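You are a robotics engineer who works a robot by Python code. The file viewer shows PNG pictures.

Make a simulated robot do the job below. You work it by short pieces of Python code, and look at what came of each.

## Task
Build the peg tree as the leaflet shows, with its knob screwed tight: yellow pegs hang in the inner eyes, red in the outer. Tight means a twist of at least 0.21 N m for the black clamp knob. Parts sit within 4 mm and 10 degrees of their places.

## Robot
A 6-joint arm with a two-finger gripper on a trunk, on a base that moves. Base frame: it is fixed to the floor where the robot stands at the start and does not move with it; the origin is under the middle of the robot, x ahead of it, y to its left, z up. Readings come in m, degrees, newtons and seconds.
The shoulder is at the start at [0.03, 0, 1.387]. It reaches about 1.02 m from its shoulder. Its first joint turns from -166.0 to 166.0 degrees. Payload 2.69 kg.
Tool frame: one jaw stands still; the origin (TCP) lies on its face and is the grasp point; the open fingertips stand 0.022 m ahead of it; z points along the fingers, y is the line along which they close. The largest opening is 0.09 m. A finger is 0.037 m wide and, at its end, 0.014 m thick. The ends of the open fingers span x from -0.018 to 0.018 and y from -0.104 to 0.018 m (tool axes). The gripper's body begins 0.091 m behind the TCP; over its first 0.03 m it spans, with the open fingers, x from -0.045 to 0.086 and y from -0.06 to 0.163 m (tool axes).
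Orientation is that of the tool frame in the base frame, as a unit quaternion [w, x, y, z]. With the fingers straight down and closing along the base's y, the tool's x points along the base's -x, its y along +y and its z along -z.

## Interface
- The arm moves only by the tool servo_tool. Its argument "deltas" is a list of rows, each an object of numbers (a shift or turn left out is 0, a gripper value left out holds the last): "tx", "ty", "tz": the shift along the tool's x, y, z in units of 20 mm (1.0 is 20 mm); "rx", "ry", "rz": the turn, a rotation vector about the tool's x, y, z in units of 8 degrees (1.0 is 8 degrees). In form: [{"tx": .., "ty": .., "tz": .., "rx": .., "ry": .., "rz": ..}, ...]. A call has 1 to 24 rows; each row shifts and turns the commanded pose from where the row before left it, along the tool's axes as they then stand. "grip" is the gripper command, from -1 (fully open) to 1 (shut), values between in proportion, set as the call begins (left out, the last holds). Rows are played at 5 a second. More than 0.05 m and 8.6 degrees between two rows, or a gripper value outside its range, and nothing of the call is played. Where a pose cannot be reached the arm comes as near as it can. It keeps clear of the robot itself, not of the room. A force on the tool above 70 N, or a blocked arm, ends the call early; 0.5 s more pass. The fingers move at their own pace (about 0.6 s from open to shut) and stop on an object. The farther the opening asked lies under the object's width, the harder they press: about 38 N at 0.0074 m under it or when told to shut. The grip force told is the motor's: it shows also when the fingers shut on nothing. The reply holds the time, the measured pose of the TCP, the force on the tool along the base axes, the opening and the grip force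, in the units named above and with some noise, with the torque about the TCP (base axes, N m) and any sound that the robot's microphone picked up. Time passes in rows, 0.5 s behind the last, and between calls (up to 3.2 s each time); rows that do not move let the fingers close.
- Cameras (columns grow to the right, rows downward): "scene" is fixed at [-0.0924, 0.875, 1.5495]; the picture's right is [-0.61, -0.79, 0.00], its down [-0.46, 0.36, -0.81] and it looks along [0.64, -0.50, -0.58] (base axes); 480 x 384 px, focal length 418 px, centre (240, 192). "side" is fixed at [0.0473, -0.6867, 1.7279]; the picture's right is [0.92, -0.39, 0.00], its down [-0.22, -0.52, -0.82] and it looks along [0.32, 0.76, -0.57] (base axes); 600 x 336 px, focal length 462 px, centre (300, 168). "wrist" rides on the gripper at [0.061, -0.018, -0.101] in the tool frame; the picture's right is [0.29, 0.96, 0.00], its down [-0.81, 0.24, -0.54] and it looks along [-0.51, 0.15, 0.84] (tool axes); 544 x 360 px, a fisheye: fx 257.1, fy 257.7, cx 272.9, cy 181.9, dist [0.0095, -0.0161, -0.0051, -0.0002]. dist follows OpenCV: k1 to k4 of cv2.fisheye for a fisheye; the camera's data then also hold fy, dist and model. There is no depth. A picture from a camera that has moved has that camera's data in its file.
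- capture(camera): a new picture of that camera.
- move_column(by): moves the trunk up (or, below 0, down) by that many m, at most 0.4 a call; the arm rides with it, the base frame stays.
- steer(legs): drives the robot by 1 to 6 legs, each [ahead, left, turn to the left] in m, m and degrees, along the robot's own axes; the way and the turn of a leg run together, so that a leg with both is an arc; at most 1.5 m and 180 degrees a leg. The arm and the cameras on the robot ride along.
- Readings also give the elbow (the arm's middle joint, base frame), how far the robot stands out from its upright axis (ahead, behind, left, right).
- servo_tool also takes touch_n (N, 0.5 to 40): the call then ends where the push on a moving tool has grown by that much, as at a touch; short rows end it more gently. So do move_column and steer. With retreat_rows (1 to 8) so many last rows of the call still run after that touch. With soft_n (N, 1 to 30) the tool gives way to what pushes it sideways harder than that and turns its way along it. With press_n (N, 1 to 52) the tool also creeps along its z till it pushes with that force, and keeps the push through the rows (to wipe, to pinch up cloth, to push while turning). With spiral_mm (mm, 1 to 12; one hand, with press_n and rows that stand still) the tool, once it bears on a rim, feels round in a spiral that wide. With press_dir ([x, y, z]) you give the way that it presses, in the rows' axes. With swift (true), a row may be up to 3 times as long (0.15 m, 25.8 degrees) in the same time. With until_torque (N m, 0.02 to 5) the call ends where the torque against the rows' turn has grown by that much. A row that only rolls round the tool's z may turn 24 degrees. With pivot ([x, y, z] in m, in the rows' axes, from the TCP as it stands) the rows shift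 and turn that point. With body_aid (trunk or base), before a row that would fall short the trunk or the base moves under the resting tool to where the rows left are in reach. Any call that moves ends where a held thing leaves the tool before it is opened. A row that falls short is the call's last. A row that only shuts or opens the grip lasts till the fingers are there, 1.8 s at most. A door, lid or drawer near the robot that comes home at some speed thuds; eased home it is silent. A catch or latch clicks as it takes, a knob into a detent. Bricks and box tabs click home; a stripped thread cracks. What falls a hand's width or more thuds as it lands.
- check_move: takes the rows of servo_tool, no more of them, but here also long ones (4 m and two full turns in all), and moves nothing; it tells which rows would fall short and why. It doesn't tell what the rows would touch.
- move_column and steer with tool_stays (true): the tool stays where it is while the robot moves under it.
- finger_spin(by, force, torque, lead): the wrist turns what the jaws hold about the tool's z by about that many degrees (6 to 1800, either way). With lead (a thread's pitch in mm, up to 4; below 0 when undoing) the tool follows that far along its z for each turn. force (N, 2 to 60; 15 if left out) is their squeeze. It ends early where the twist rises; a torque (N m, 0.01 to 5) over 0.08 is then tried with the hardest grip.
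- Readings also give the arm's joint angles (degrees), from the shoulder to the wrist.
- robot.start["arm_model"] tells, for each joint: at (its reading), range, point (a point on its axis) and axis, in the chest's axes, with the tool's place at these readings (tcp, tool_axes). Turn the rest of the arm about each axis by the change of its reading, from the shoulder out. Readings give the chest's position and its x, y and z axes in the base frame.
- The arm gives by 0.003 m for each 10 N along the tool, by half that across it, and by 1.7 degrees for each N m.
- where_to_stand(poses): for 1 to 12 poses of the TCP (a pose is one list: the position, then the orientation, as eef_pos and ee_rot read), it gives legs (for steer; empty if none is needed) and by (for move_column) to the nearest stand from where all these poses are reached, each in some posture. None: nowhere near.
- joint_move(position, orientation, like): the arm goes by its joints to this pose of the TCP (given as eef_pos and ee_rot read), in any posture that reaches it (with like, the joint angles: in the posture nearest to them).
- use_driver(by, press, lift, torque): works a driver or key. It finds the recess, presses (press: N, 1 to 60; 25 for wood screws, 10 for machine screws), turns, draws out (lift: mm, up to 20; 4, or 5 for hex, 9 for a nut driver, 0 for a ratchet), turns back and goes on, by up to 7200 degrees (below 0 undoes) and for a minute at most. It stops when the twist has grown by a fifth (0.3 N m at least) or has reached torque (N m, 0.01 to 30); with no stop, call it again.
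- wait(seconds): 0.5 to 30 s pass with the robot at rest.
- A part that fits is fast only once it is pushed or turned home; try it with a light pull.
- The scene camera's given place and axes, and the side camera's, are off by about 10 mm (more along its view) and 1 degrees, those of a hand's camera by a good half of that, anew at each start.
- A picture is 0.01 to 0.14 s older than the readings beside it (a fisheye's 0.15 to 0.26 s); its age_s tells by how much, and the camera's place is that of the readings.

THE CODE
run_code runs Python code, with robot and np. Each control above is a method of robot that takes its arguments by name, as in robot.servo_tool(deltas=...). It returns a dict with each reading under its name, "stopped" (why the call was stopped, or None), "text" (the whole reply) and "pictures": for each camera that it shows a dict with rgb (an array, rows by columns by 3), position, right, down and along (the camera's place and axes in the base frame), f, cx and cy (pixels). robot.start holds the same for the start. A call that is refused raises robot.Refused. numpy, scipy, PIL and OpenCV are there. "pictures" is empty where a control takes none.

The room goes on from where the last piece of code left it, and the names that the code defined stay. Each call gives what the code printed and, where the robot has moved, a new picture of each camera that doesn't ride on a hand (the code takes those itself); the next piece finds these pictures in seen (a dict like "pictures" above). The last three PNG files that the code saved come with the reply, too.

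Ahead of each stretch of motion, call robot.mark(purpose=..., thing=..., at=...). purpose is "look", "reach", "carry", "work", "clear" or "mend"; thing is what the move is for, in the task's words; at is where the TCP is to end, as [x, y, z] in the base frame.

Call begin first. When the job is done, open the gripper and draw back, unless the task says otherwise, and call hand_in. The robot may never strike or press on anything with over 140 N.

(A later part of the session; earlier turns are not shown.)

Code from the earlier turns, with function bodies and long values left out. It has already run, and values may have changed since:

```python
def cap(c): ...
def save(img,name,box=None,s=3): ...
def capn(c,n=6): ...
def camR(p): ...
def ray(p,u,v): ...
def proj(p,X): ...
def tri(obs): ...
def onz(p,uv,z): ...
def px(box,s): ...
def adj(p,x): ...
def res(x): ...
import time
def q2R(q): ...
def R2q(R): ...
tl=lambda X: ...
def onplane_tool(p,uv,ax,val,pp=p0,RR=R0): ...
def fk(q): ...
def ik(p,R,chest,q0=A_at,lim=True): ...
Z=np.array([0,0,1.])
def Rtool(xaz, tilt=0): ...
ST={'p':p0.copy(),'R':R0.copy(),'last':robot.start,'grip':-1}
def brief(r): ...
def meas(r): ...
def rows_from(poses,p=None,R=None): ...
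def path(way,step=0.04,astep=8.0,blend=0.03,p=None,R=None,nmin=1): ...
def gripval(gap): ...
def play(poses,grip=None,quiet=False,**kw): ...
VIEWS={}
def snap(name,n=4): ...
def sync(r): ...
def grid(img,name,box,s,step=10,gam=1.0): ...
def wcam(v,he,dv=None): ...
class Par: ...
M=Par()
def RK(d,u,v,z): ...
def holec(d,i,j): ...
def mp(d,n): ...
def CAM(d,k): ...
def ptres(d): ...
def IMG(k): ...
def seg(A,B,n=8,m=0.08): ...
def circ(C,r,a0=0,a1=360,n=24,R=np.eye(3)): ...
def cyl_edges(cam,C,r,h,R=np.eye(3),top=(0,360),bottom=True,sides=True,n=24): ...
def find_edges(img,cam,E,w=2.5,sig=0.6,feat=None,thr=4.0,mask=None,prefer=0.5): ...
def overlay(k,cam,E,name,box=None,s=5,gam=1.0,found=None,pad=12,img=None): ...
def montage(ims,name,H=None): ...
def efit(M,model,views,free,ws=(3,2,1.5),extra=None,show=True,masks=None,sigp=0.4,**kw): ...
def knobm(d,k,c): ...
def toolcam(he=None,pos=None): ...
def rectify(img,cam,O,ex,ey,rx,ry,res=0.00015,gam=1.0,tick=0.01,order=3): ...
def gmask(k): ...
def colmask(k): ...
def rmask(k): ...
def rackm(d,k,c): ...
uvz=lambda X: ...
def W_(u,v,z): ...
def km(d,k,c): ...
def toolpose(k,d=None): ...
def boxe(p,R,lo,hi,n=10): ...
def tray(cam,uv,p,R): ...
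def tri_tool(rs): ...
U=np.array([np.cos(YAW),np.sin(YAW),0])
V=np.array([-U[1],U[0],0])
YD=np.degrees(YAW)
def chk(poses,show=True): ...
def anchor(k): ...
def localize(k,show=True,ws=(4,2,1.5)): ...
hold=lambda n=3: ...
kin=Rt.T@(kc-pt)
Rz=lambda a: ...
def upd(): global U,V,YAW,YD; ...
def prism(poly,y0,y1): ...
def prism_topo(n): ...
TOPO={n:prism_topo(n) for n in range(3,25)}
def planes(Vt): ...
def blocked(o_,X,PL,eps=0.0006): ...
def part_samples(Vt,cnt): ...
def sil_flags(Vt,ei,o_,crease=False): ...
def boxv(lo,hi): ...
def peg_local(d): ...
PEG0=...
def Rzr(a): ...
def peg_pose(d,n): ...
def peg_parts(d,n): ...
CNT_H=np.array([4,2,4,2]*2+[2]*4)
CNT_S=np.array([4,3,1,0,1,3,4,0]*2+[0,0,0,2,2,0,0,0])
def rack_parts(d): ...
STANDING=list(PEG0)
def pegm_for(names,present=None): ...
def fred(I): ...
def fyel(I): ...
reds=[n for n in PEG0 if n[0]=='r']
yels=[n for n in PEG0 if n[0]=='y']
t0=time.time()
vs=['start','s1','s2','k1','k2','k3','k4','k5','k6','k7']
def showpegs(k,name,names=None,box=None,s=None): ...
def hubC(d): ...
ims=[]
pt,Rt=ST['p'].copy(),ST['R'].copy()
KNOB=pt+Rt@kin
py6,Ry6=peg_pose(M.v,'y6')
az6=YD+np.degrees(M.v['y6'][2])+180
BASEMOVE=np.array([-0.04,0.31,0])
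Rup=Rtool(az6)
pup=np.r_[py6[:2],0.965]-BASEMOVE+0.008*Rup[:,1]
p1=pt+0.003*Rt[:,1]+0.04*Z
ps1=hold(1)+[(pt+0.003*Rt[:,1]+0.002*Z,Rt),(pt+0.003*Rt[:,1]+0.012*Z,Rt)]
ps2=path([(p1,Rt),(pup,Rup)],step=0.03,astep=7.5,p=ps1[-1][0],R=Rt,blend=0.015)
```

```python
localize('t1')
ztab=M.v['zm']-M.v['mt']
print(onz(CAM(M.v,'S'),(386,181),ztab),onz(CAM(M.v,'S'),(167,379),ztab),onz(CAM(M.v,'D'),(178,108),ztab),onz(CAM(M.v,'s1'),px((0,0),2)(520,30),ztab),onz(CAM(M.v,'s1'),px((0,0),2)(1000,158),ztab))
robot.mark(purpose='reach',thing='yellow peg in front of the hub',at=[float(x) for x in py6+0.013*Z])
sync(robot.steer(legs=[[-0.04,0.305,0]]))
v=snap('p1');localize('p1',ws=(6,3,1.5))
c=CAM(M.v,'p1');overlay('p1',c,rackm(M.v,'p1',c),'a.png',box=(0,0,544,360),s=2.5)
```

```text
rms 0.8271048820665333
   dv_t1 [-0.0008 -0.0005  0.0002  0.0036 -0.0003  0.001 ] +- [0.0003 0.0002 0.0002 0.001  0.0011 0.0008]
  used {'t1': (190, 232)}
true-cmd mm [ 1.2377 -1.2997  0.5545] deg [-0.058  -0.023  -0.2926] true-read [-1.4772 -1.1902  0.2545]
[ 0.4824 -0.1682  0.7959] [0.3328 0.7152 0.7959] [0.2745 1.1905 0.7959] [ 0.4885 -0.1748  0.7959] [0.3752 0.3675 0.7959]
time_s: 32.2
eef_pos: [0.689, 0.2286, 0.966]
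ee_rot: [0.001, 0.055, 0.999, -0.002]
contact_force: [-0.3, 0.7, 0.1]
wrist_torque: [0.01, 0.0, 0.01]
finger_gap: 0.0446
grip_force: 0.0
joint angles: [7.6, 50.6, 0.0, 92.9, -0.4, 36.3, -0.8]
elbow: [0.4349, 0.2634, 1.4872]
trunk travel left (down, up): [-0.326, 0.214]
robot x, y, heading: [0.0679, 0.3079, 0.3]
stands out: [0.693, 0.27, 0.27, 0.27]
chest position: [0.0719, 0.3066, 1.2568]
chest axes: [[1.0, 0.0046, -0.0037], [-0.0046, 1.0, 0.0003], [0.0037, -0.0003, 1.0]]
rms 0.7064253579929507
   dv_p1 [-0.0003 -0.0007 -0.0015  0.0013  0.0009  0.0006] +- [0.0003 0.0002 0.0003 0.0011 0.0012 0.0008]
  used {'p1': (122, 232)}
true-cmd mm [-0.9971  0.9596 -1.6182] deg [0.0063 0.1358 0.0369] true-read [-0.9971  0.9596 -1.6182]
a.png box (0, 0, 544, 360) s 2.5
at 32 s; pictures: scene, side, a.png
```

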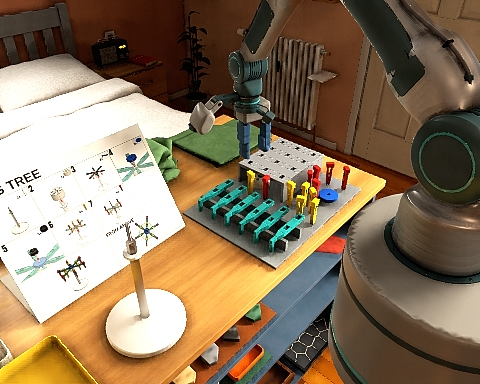

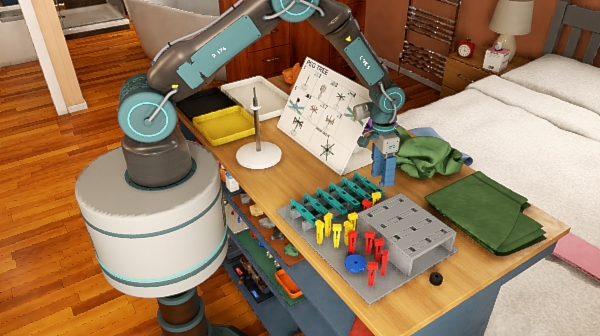

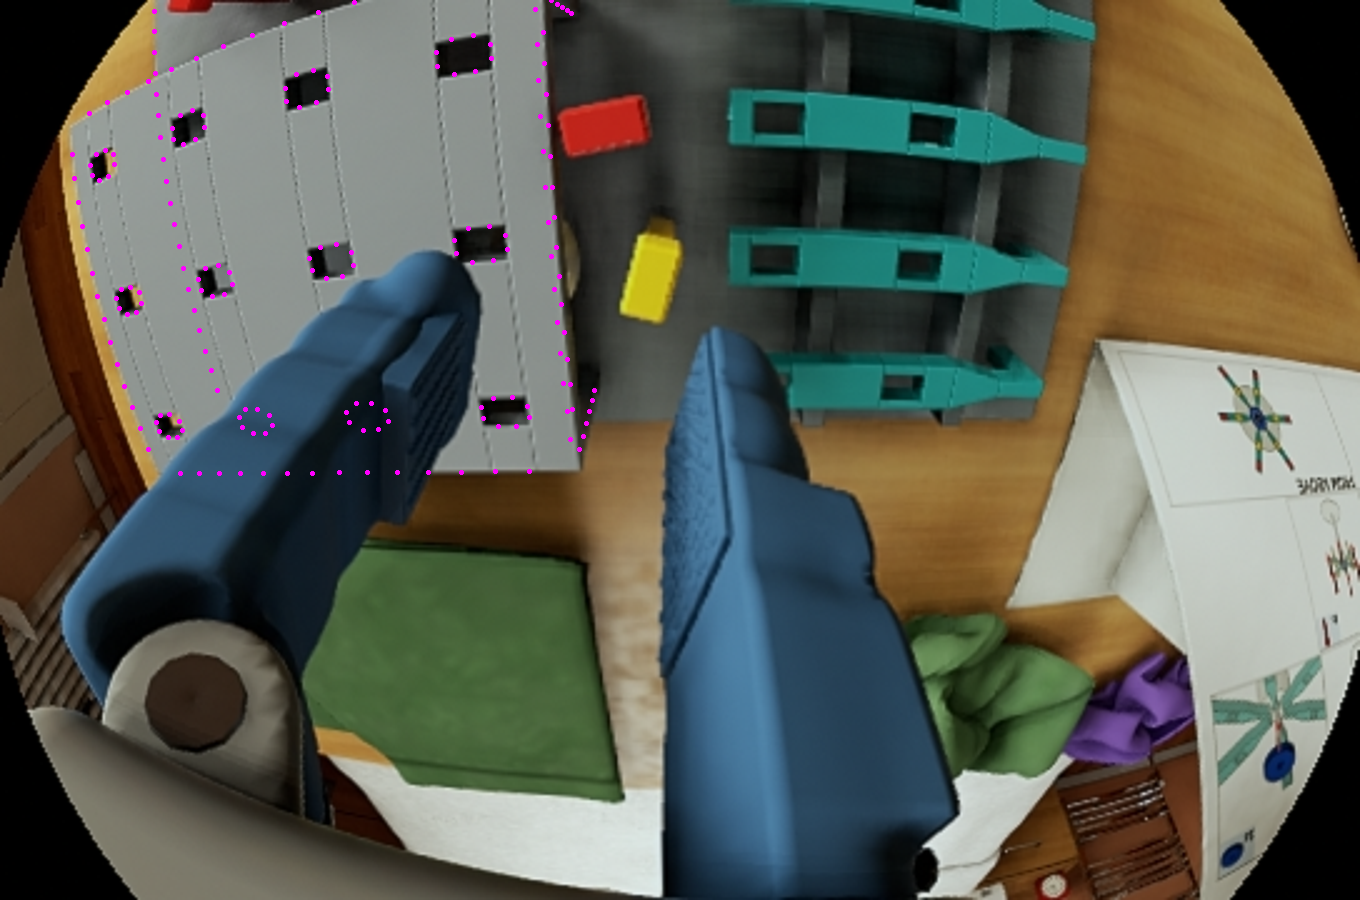

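```python
F=efit(M,pegm_for(['y6','r6']),['s2','k5','t1','p1'],['y6','r6'],ws=(2,1.5),masks=gmask,thr=8)
showpegs('p1','a.png',['y6','r6'],s=10)
c=CAM(M.v,'p1');a=px((0,0),2.5)
for n,o_ in [('a5in',[(c,a(920,266)),(CAM(M.v,'s1'),px((290,30),6)(951,950)),(CAM(M.v,'s2'),px((310,30),5)(845,977))]),('a4in',[(c,a(932,130)),(CAM(M.v,'s1'),px((290,30),6)(1000,837)),(CAM(M.v,'s2'),px((310,30),5)(903,873))])]:
    X,e=tri(o_);print(n,uvz(X),e)
rectify(IMG('p1'),c,W_(0,0,0.043),V,-U,(0.18,0.43),(-0.19,0.02),res=0.0002,gam=.8).save('b.png')
rectify(IMG('S'),CAM(M.v,'S'),W_(-0.107,0,0),V,Z,(0.24,0.43),(-0.01,0.07),res=0.0002,gam=.8).save('c.png')
```

```text
rms 0.9058371598877435
   y6 [ 0.0977  0.2415 -0.2756] +- [0.0001 0.0001 0.0128]
   r6 [0.0506 0.2297 1.7382] +- [0.0001 0.0001 0.0104]
  used {'s2': (32, 136), 'k5': (23, 136), 't1': (28, 136), 'p1': (34, 136)}
a.png box (211, 25, 283, 139) s 10
a5in [0.1004 0.338  0.0444] [array([-0.1, -0.2]), array([0.3, 0.1]), array([-0.3, -0. ])]
a4in [0.0503 0.3377 0.0443] [array([-0.3,  0.1]), array([ 0.4, -0. ]), array([-0.3,  0. ])]
at 32 s; pictures: a.png, b.png, c.png
```

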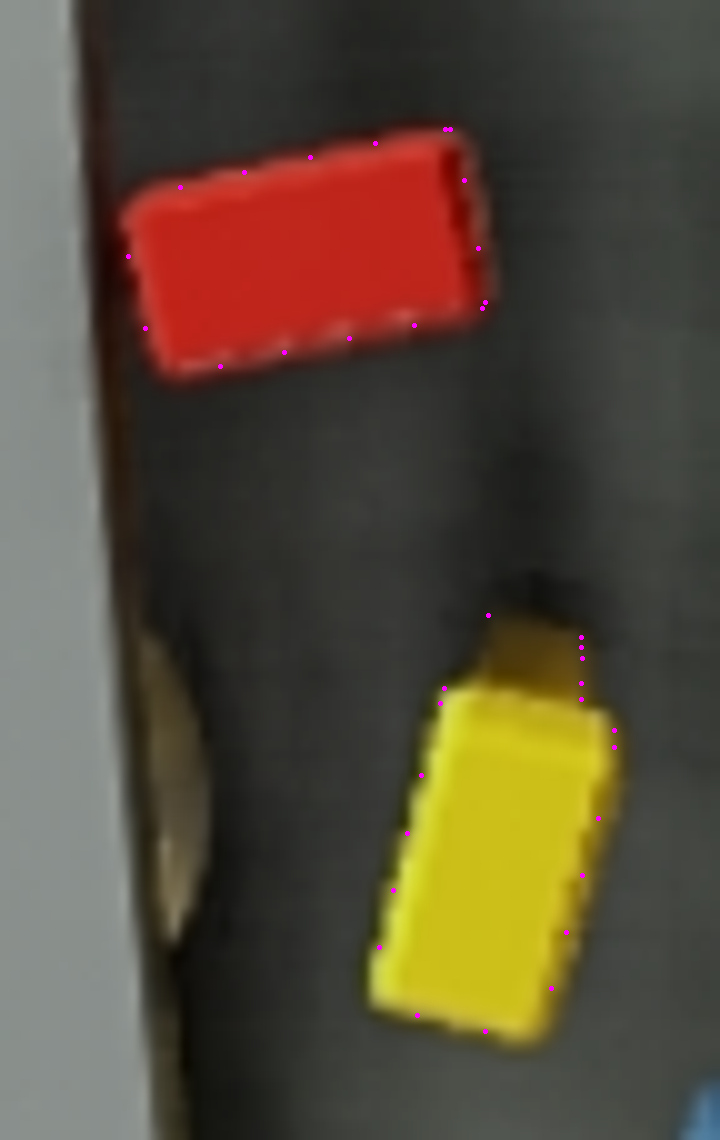

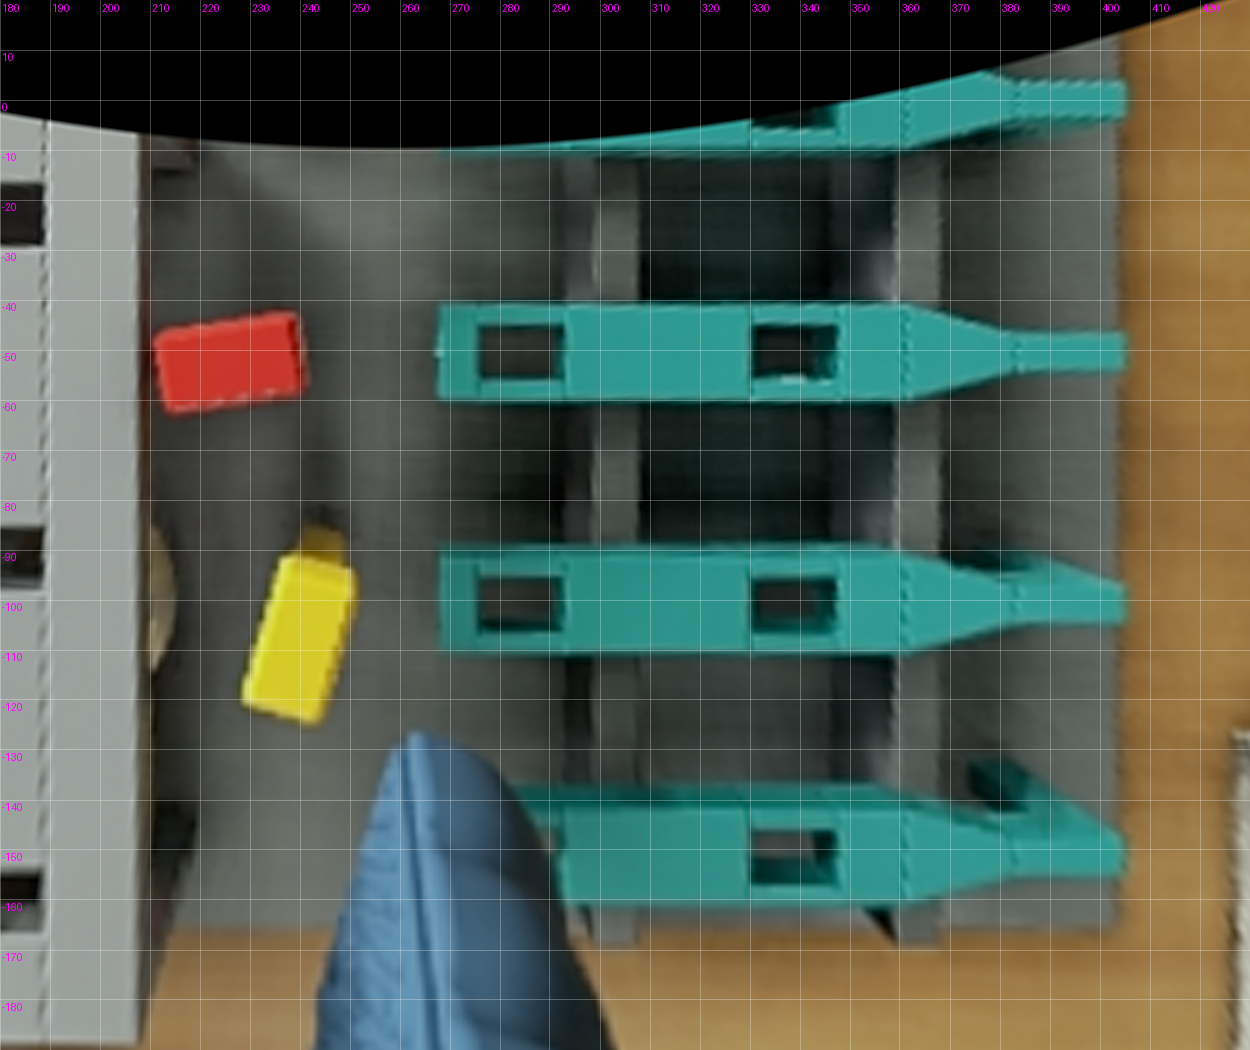

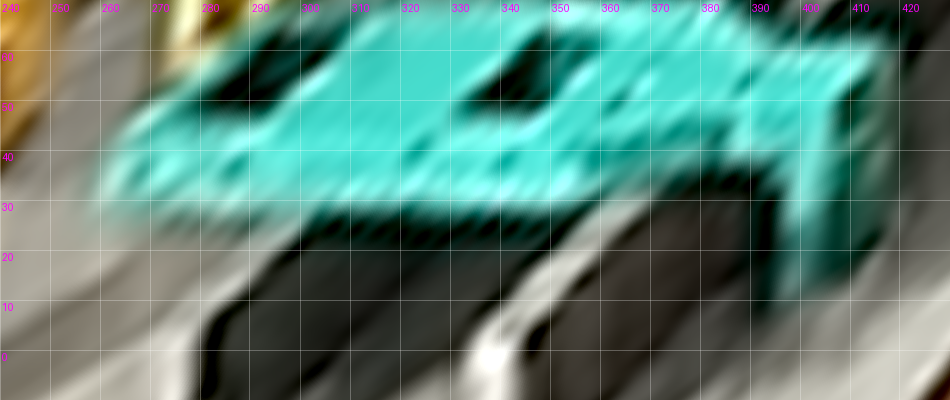

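```python
M.add('knob',KNOB[:2]);M.add('kr',0.0165)
def km(d,k,c): return circ(np.r_[d['knob'],ztab+0.012],d['kr'],n=30)
F=efit(M,km,['t1'],['knob','kr'],ws=(4,2,1.5))
KNOB=np.r_[M.v['knob'],ztab]
pt,Rt=toolpose('k7');print('knob in tool at k7 (by t1)',Rt.T@(KNOB-pt))
M.add('kin',Rt.T@(KNOB-pt))
def km2(d,k,c):
    pt,Rt=toolpose(k);C=pt+Rt@d['kin'];E=cyl_edges(c,C+0.001*Z,M.v['kr'],0.014,top=(130,230),n=24,sides=False);return E
F=efit(M,km2,['k6','k7'],['kin'],ws=(3,2,1.5),masks=gmask)
c=CAM(M.v,'k7');overlay('k7',c,np.vstack([km2(M.v,'k7',c),circ(pt+Rt@M.v['kin']+0.018*Z,0.004)]),'a.png',s=10,gam=0.6,pad=30)
tc=toolcam();print(tc['position'])
montage([rectify(IMG('k7'),tc,[0.015,0,0],[0,1,0],[0,0,1],(-0.055,0.03),(-0.06,0.04),gam=0.6,res=0.00012),rectify(IMG('t1'),tc,[0,0.005,0],[1,0,0],[0,0,1],(-0.03,0.03),(-0.06,0.04),gam=0.7,res=0.00012)],'b.png')
```

```text
rms 0.5166139359974987
   knob [ 0.7004 -0.0665] +- [0.0001 0.0001]
   kr 0.0172 +- 8e-05
  used {'t1': (30, 30)}
knob in tool at k7 (by t1) [-0.0252 -0.0127  0.0177]
rms 1.523987078328994
   kin [-0.0242 -0.0116  0.0155] +- [0.0002 0.0001 0.0003]
  used {'k6': (28, 36), 'k7': (28, 36)}
a.png box (172, 117, 294, 240) s 10
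[ 0.0582 -0.0135 -0.103 ]
at 32 s; pictures: a.png, b.png
```

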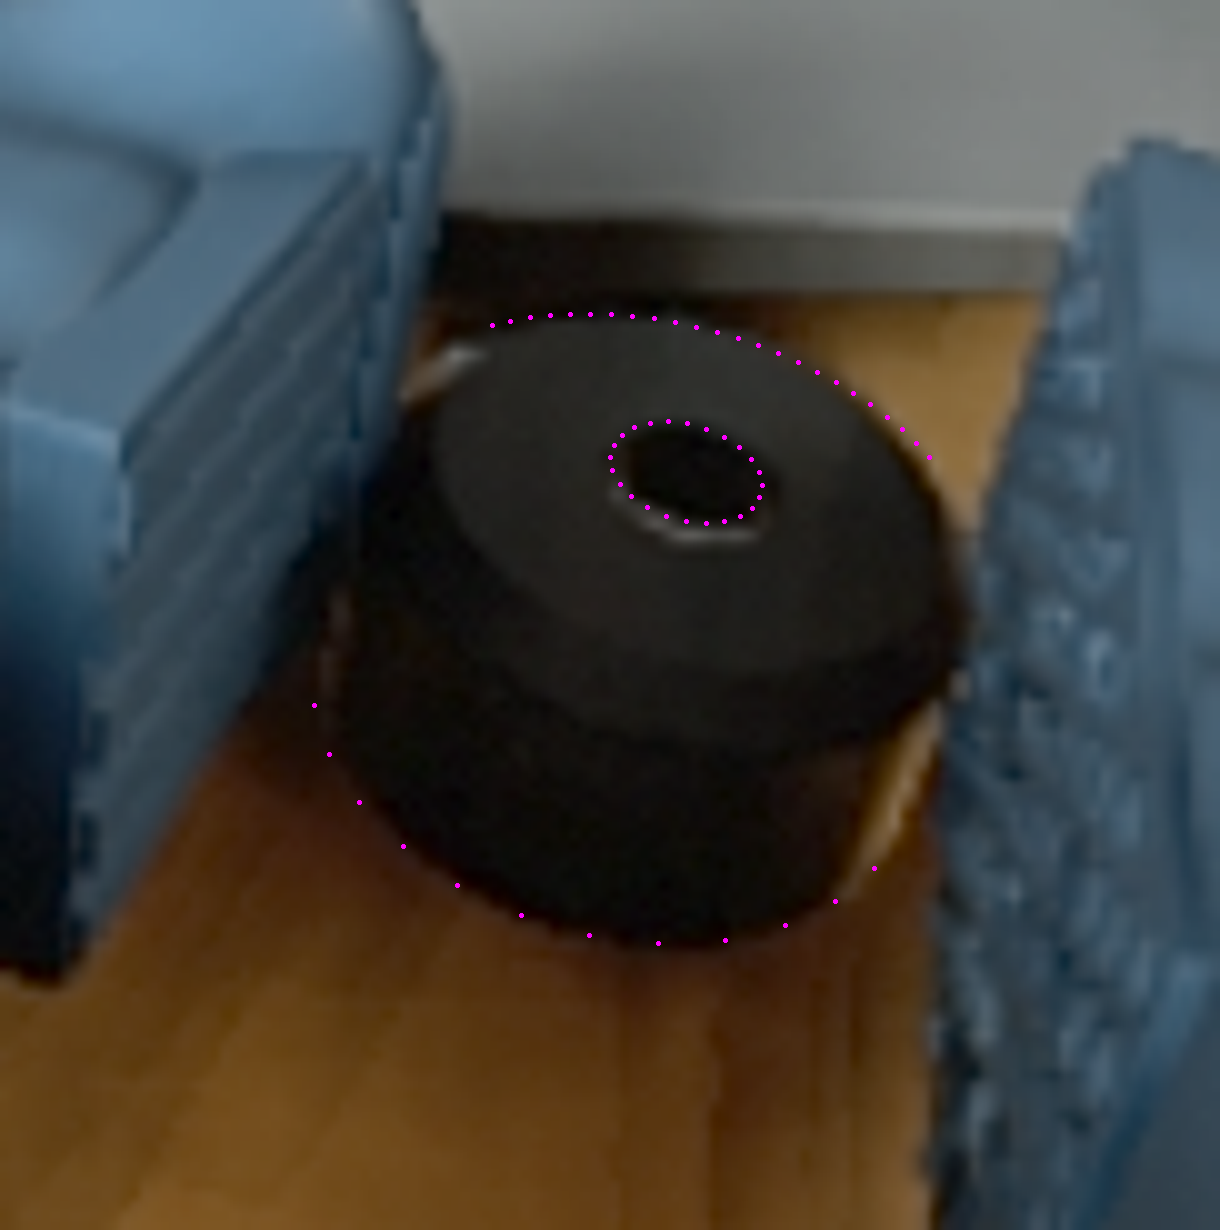

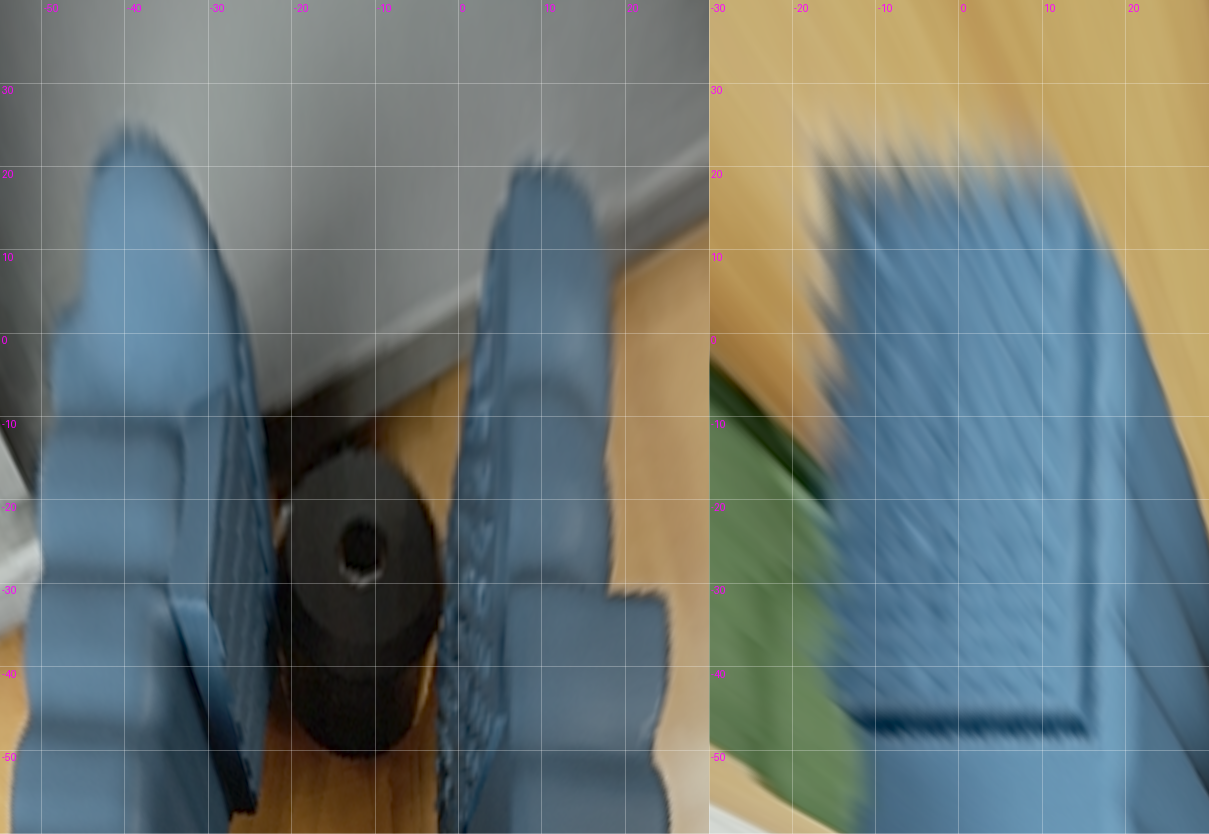

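```python
PADY=0.005
anchor('p1')
py6,Ry6=peg_pose(M.v,'y6');az6=YD+np.degrees(M.v['y6'][2])+180
Rg=Rtool(az6);pg=py6-Rg@np.array([-0.003,PADY-0.0012-0.0068,0.011])
robot.mark(purpose='reach',thing='yellow peg in front of the hub',at=[float(x) for x in pg])
r=play(path([(pg+0.022*Z,Rg)],step=0.025),grip=gripval(0.018))
v=snap('p2');localize('p2')
pt,Rt=toolpose('p2');print('peg in tool',Rt.T@(py6-pt))
c=CAM(M.v,'p2');E=pegm_for(['y6','r6'])(M.v,'p2',c)
overlay('p2',c,np.vstack([rackm(M.v,'p2',c),E[E[:,6]>0,:6]]),'a.png',box=(100,20,400,260),s=4,gam=.8)
rectify(IMG('p2'),tc,[0.015,0,0],[0,1,0],[0,0,1],(-0.055,0.03),(-0.06,0.04),gam=0.7,res=0.00012).save('b.png')
```

```text
t=33.2 pos [0.6838 0.2241 0.9197] F [-1.3, -0.4, 0.1] T [0.01, -0.01, -0.04] gap 0.0176 gf 0.0 stop None q [8.3, 55.4, 0.0, 92.4, 0.5, 32.0, -3.4]
   > joints allow a turn about the tool's z of: [170.0, -170.0]
   err mm [ 0.412  -2.6074  3.6994] deg [ 0.3435 -0.0145 -0.2044]
rms 0.790430936617375
   dv_p2 [-0.002   0.0011  0.004  -0.0026  0.001  -0.0004] +- [0.0002 0.0002 0.0003 0.0011 0.0012 0.0009]
  used {'p2': (90, 232)}
true-cmd mm [-0.2152 -1.0884  7.1219] deg [ 0.0872 -0.0661 -0.3573] true-read [-0.6273  1.519   3.4225]
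peg in tool [-0.0031 -0.0019  0.0401]
a.png box (100, 20, 400, 260) s 4
at 33 s; pictures: scene, side, a.png, b.png
```

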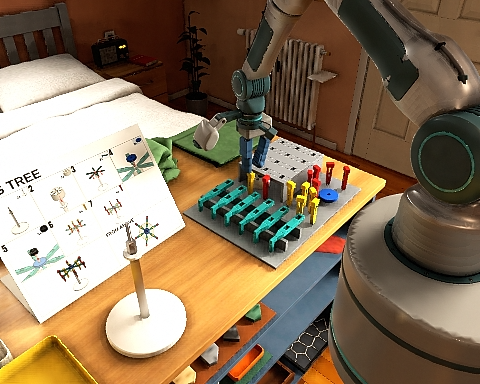

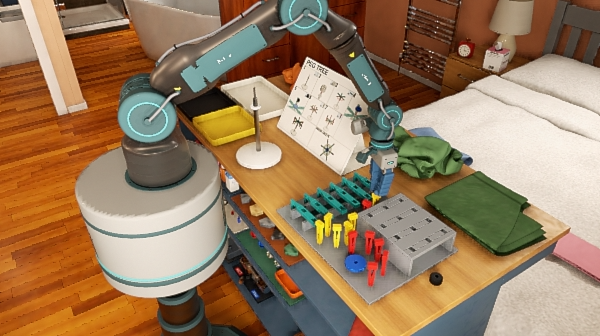

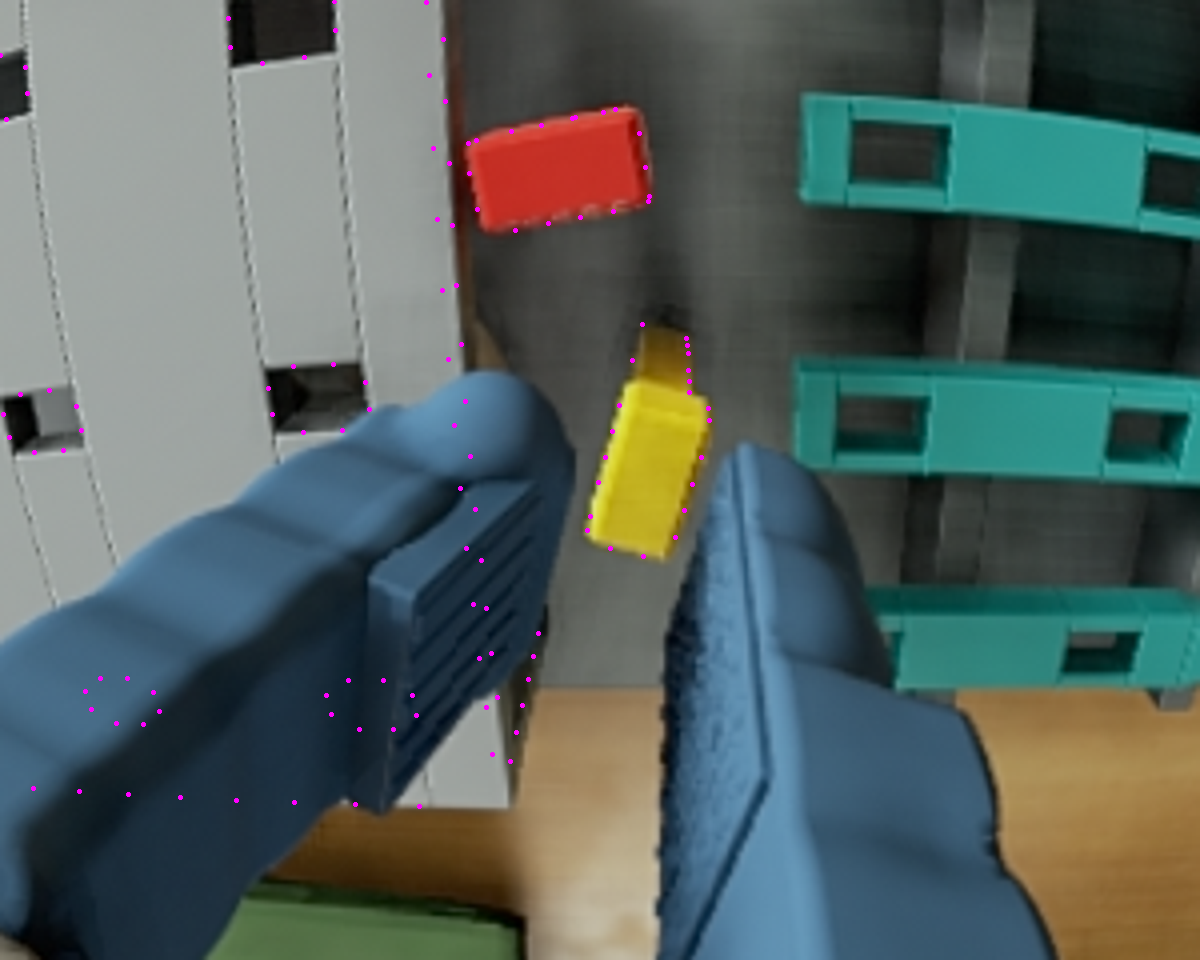

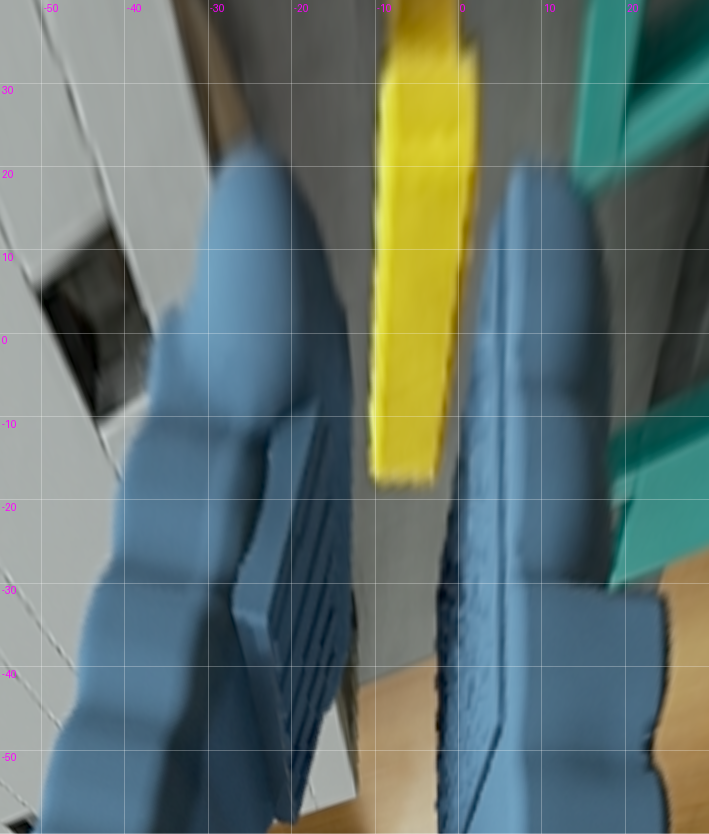

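```python
v=snap('p2b');print(np.abs(v['rgb']-VIEWS['p2']['rgb']).mean(),v['position'],VIEWS['p2']['position'])
r=robot.wait(seconds=0.5);ST['last']=r;brief(r)
v=snap('p2b');print(v['position']);localize('p2b')
pt,Rt=toolpose('p2b');print('peg in tool',Rt.T@(py6-pt))
```

```text
2.311967 [0.6227 0.212  1.02  ] [0.6227 0.212  1.02  ]
t=33.7 pos [0.6842 0.2241 0.9182] F [-0.4, -0.1, -0.1] T [-0.02, -0.04, 0.02] gap 0.0176 gf 0.1 stop None q [8.4, 55.3, 0.0, 92.6, 0.5, 31.9, -3.5]
   > mean force: [0.06, 0.04, 0.21]
[0.6204 0.2127 1.0196]
rms 0.706437286822447
   dv_p2b [ 0.0003 -0.0001 -0.0005  0.0014  0.0003  0.0013] +- [0.0002 0.0002 0.0003 0.0011 0.0012 0.0009]
  used {'p2b': (87, 232)}
true-cmd mm [-0.3758 -0.9657  2.1522] deg [ 0.2739  0.0024 -0.1589] true-read [-1.1878  1.6417 -0.0473]
peg in tool [-0.0033 -0.0022  0.0351]
at 34 s; pictures: scene, side
```

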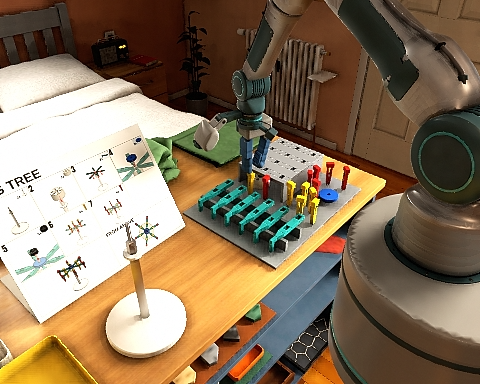

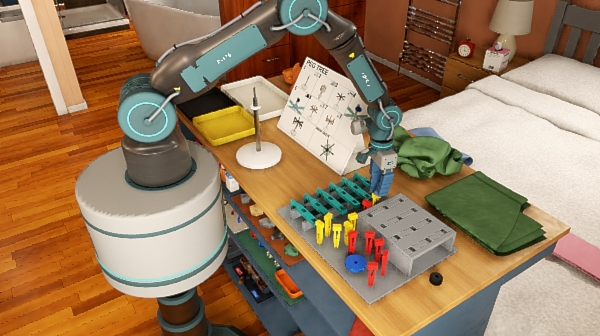

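```python
del VIEWS['p2']
def still(ps,n=2): return ps+[ps[-1]]*n
anchor('p2b')
pg=py6-Rg@np.array([-0.003,PADY-0.0016-0.0068,0.010])
p_=ST['p'].copy()
ps=path([(np.r_[pg[:2],p_[2]-0.006],Rg),(pg,Rg)],step=0.005,blend=0.002)
r=play(still(ps,1),touch_n=3)
v=snap('p3');localize('p3',show=False);pt,Rt=toolpose('p3');print('peg in tool',Rt.T@(py6-pt))
c=CAM(M.v,'p3');E=pegm_for(['y6','r6'])(M.v,'p3',c)
overlay('p3',c,np.vstack([rackm(M.v,'p3',c),E[E[:,6]>0,:6]]),'a.png',box=(150,40,370,260),s=4.5,gam=.8)
```

```text
t=35.6 pos [0.6846 0.2288 0.8907] F [-0.7, -0.3, 0.2] T [-0.02, -0.02, 0.03] gap 0.0176 gf 0.0 stop None q [7.7, 58.3, 0.0, 91.6, -0.8, 29.8, -2.2]
   > joints allow a turn about the tool's z of: [170.0, -170.0]
   err mm [ 1.1783  1.694  -2.3006] deg [-0.4629 -0.0952  0.2536]
true-cmd mm [-0.3267  2.327  -1.6963] deg [-0.2806 -0.0194  0.2531] true-read [-1.505   0.633   0.6043]
peg in tool [-0.0035 -0.0057  0.0083]
a.png box (150, 40, 370, 260) s 4.5
at 36 s; pictures: scene, side, a.png
```

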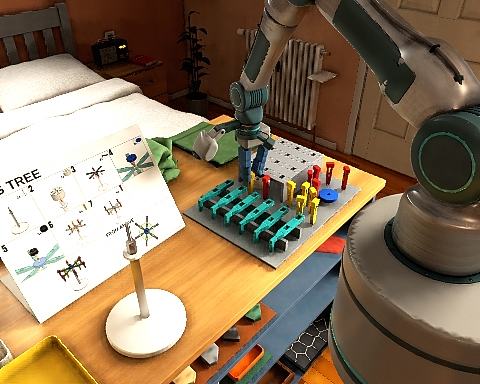

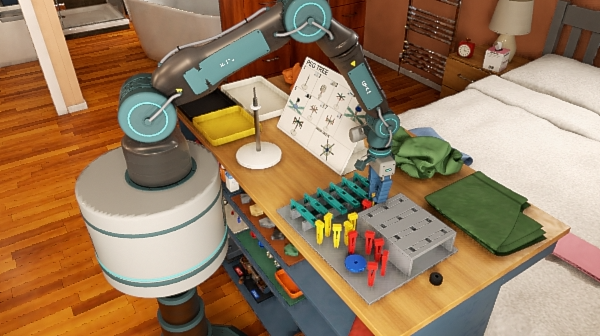

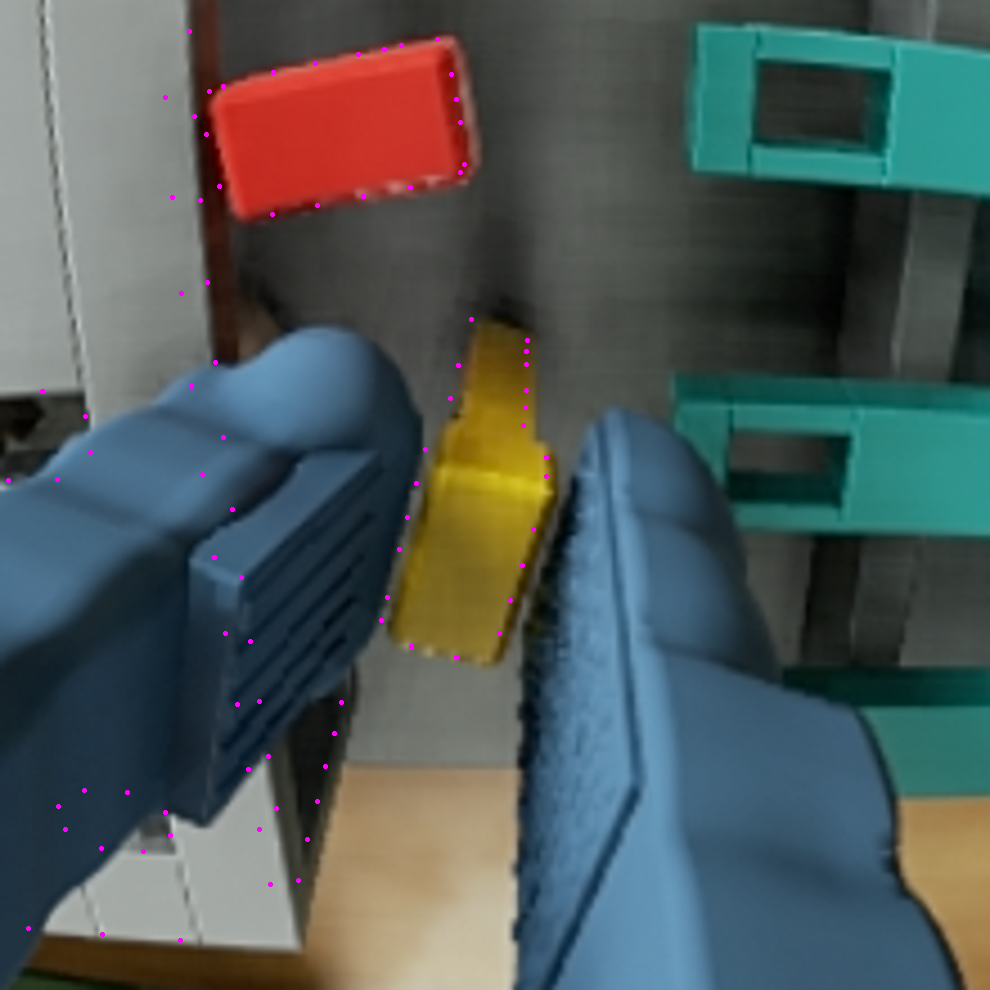

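```python
r=play(hold(2),grip=gripval(0.008))
v=snap('p4')
if r['finger_gap']>0.011:
    hu_,hv_=holec(M.v,1,2);HOLE=RK(M.v,hu_,hv_,M.v['zt'])
    robot.mark(purpose='carry',thing='yellow peg, parked in the rack',at=[float(x) for x in HOLE+0.023*Z])
    p_=ST['p'].copy();Rh=Rtool(YD+270)
    pin=np.array([-0.0035,PADY-0.0068,0.0085])
    ph=HOLE+(0.0806+0.014)*Z-Rh@pin
    ps=path([(p_+0.092*Z,Rg),(ph+0.004*Z,Rh)],step=0.03,astep=8,blend=0.006)
    ps=still(ps,2);print(len(ps))
    if chk(ps):
        r=play(ps);v=snap('p5');v['standing']=[n for n in PEG0 if n!='y6'];localize('p5')
        montage([grid(IMG('p4'),'/tmp/t.png',(200,60,340,220),5,gam=.8),grid(IMG('p5'),'/tmp/t.png',(200,60,340,220),5,gam=.8)],'a.png')
        c=CAM(M.v,'p5');overlay('p5',c,rackm(M.v,'p5',c),'b.png',box=(0,0,544,360),s=2.5)
```

```text
t=36.8 pos [0.6844 0.2283 0.8904] F [-0.7, 1.1, 0.9] T [0.0, 0.02, -0.01] gap 0.0127 gf 22.8 stop None q [7.8, 58.4, 0.0, 91.4, -0.8, 30.0, -2.2]
   > mean force: [-0.03, -0.04, 0.48]
   > joints allow a turn about the tool's z of: [170.0, -170.0]
   err mm [ 0.9783  1.194  -2.6006] deg [-0.4629 -0.0952  0.2536]
20
every row is in reach
t=41.3 pos [0.6936 0.1114 0.9815] F [0.3, -0.3, -0.9] T [0.01, 0.03, -0.01] gap 0.0127 gf 22.8 stop None q [18.3, 52.1, 0.0, 86.2, -0.5, 41.2, -118.4]
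   > mean force: [0.0, 0.12, -0.17]
   > joints allow a turn about the tool's z of: [290.0, -50.0]
   err mm [0.1874 0.6501 1.1559] deg [-0.3072 -0.1922 -0.238 ]
rms 0.7646535862802548
   dv_p5 [-0.0027 -0.0016 -0.0006 -0.      0.002  -0.0011] +- [0.0003 0.0003 0.0003 0.0013 0.0014 0.001 ]
  used {'p5': (56, 200)}
true-cmd mm [-1.0172  0.1229  0.7842] deg [-0.3927 -0.1005 -0.1409] true-read [-1.2046 -0.5272 -0.3717]
b.png box (0, 0, 544, 360) s 2.5
at 41 s; pictures: scene, side, t.png, a.png, b.png
```

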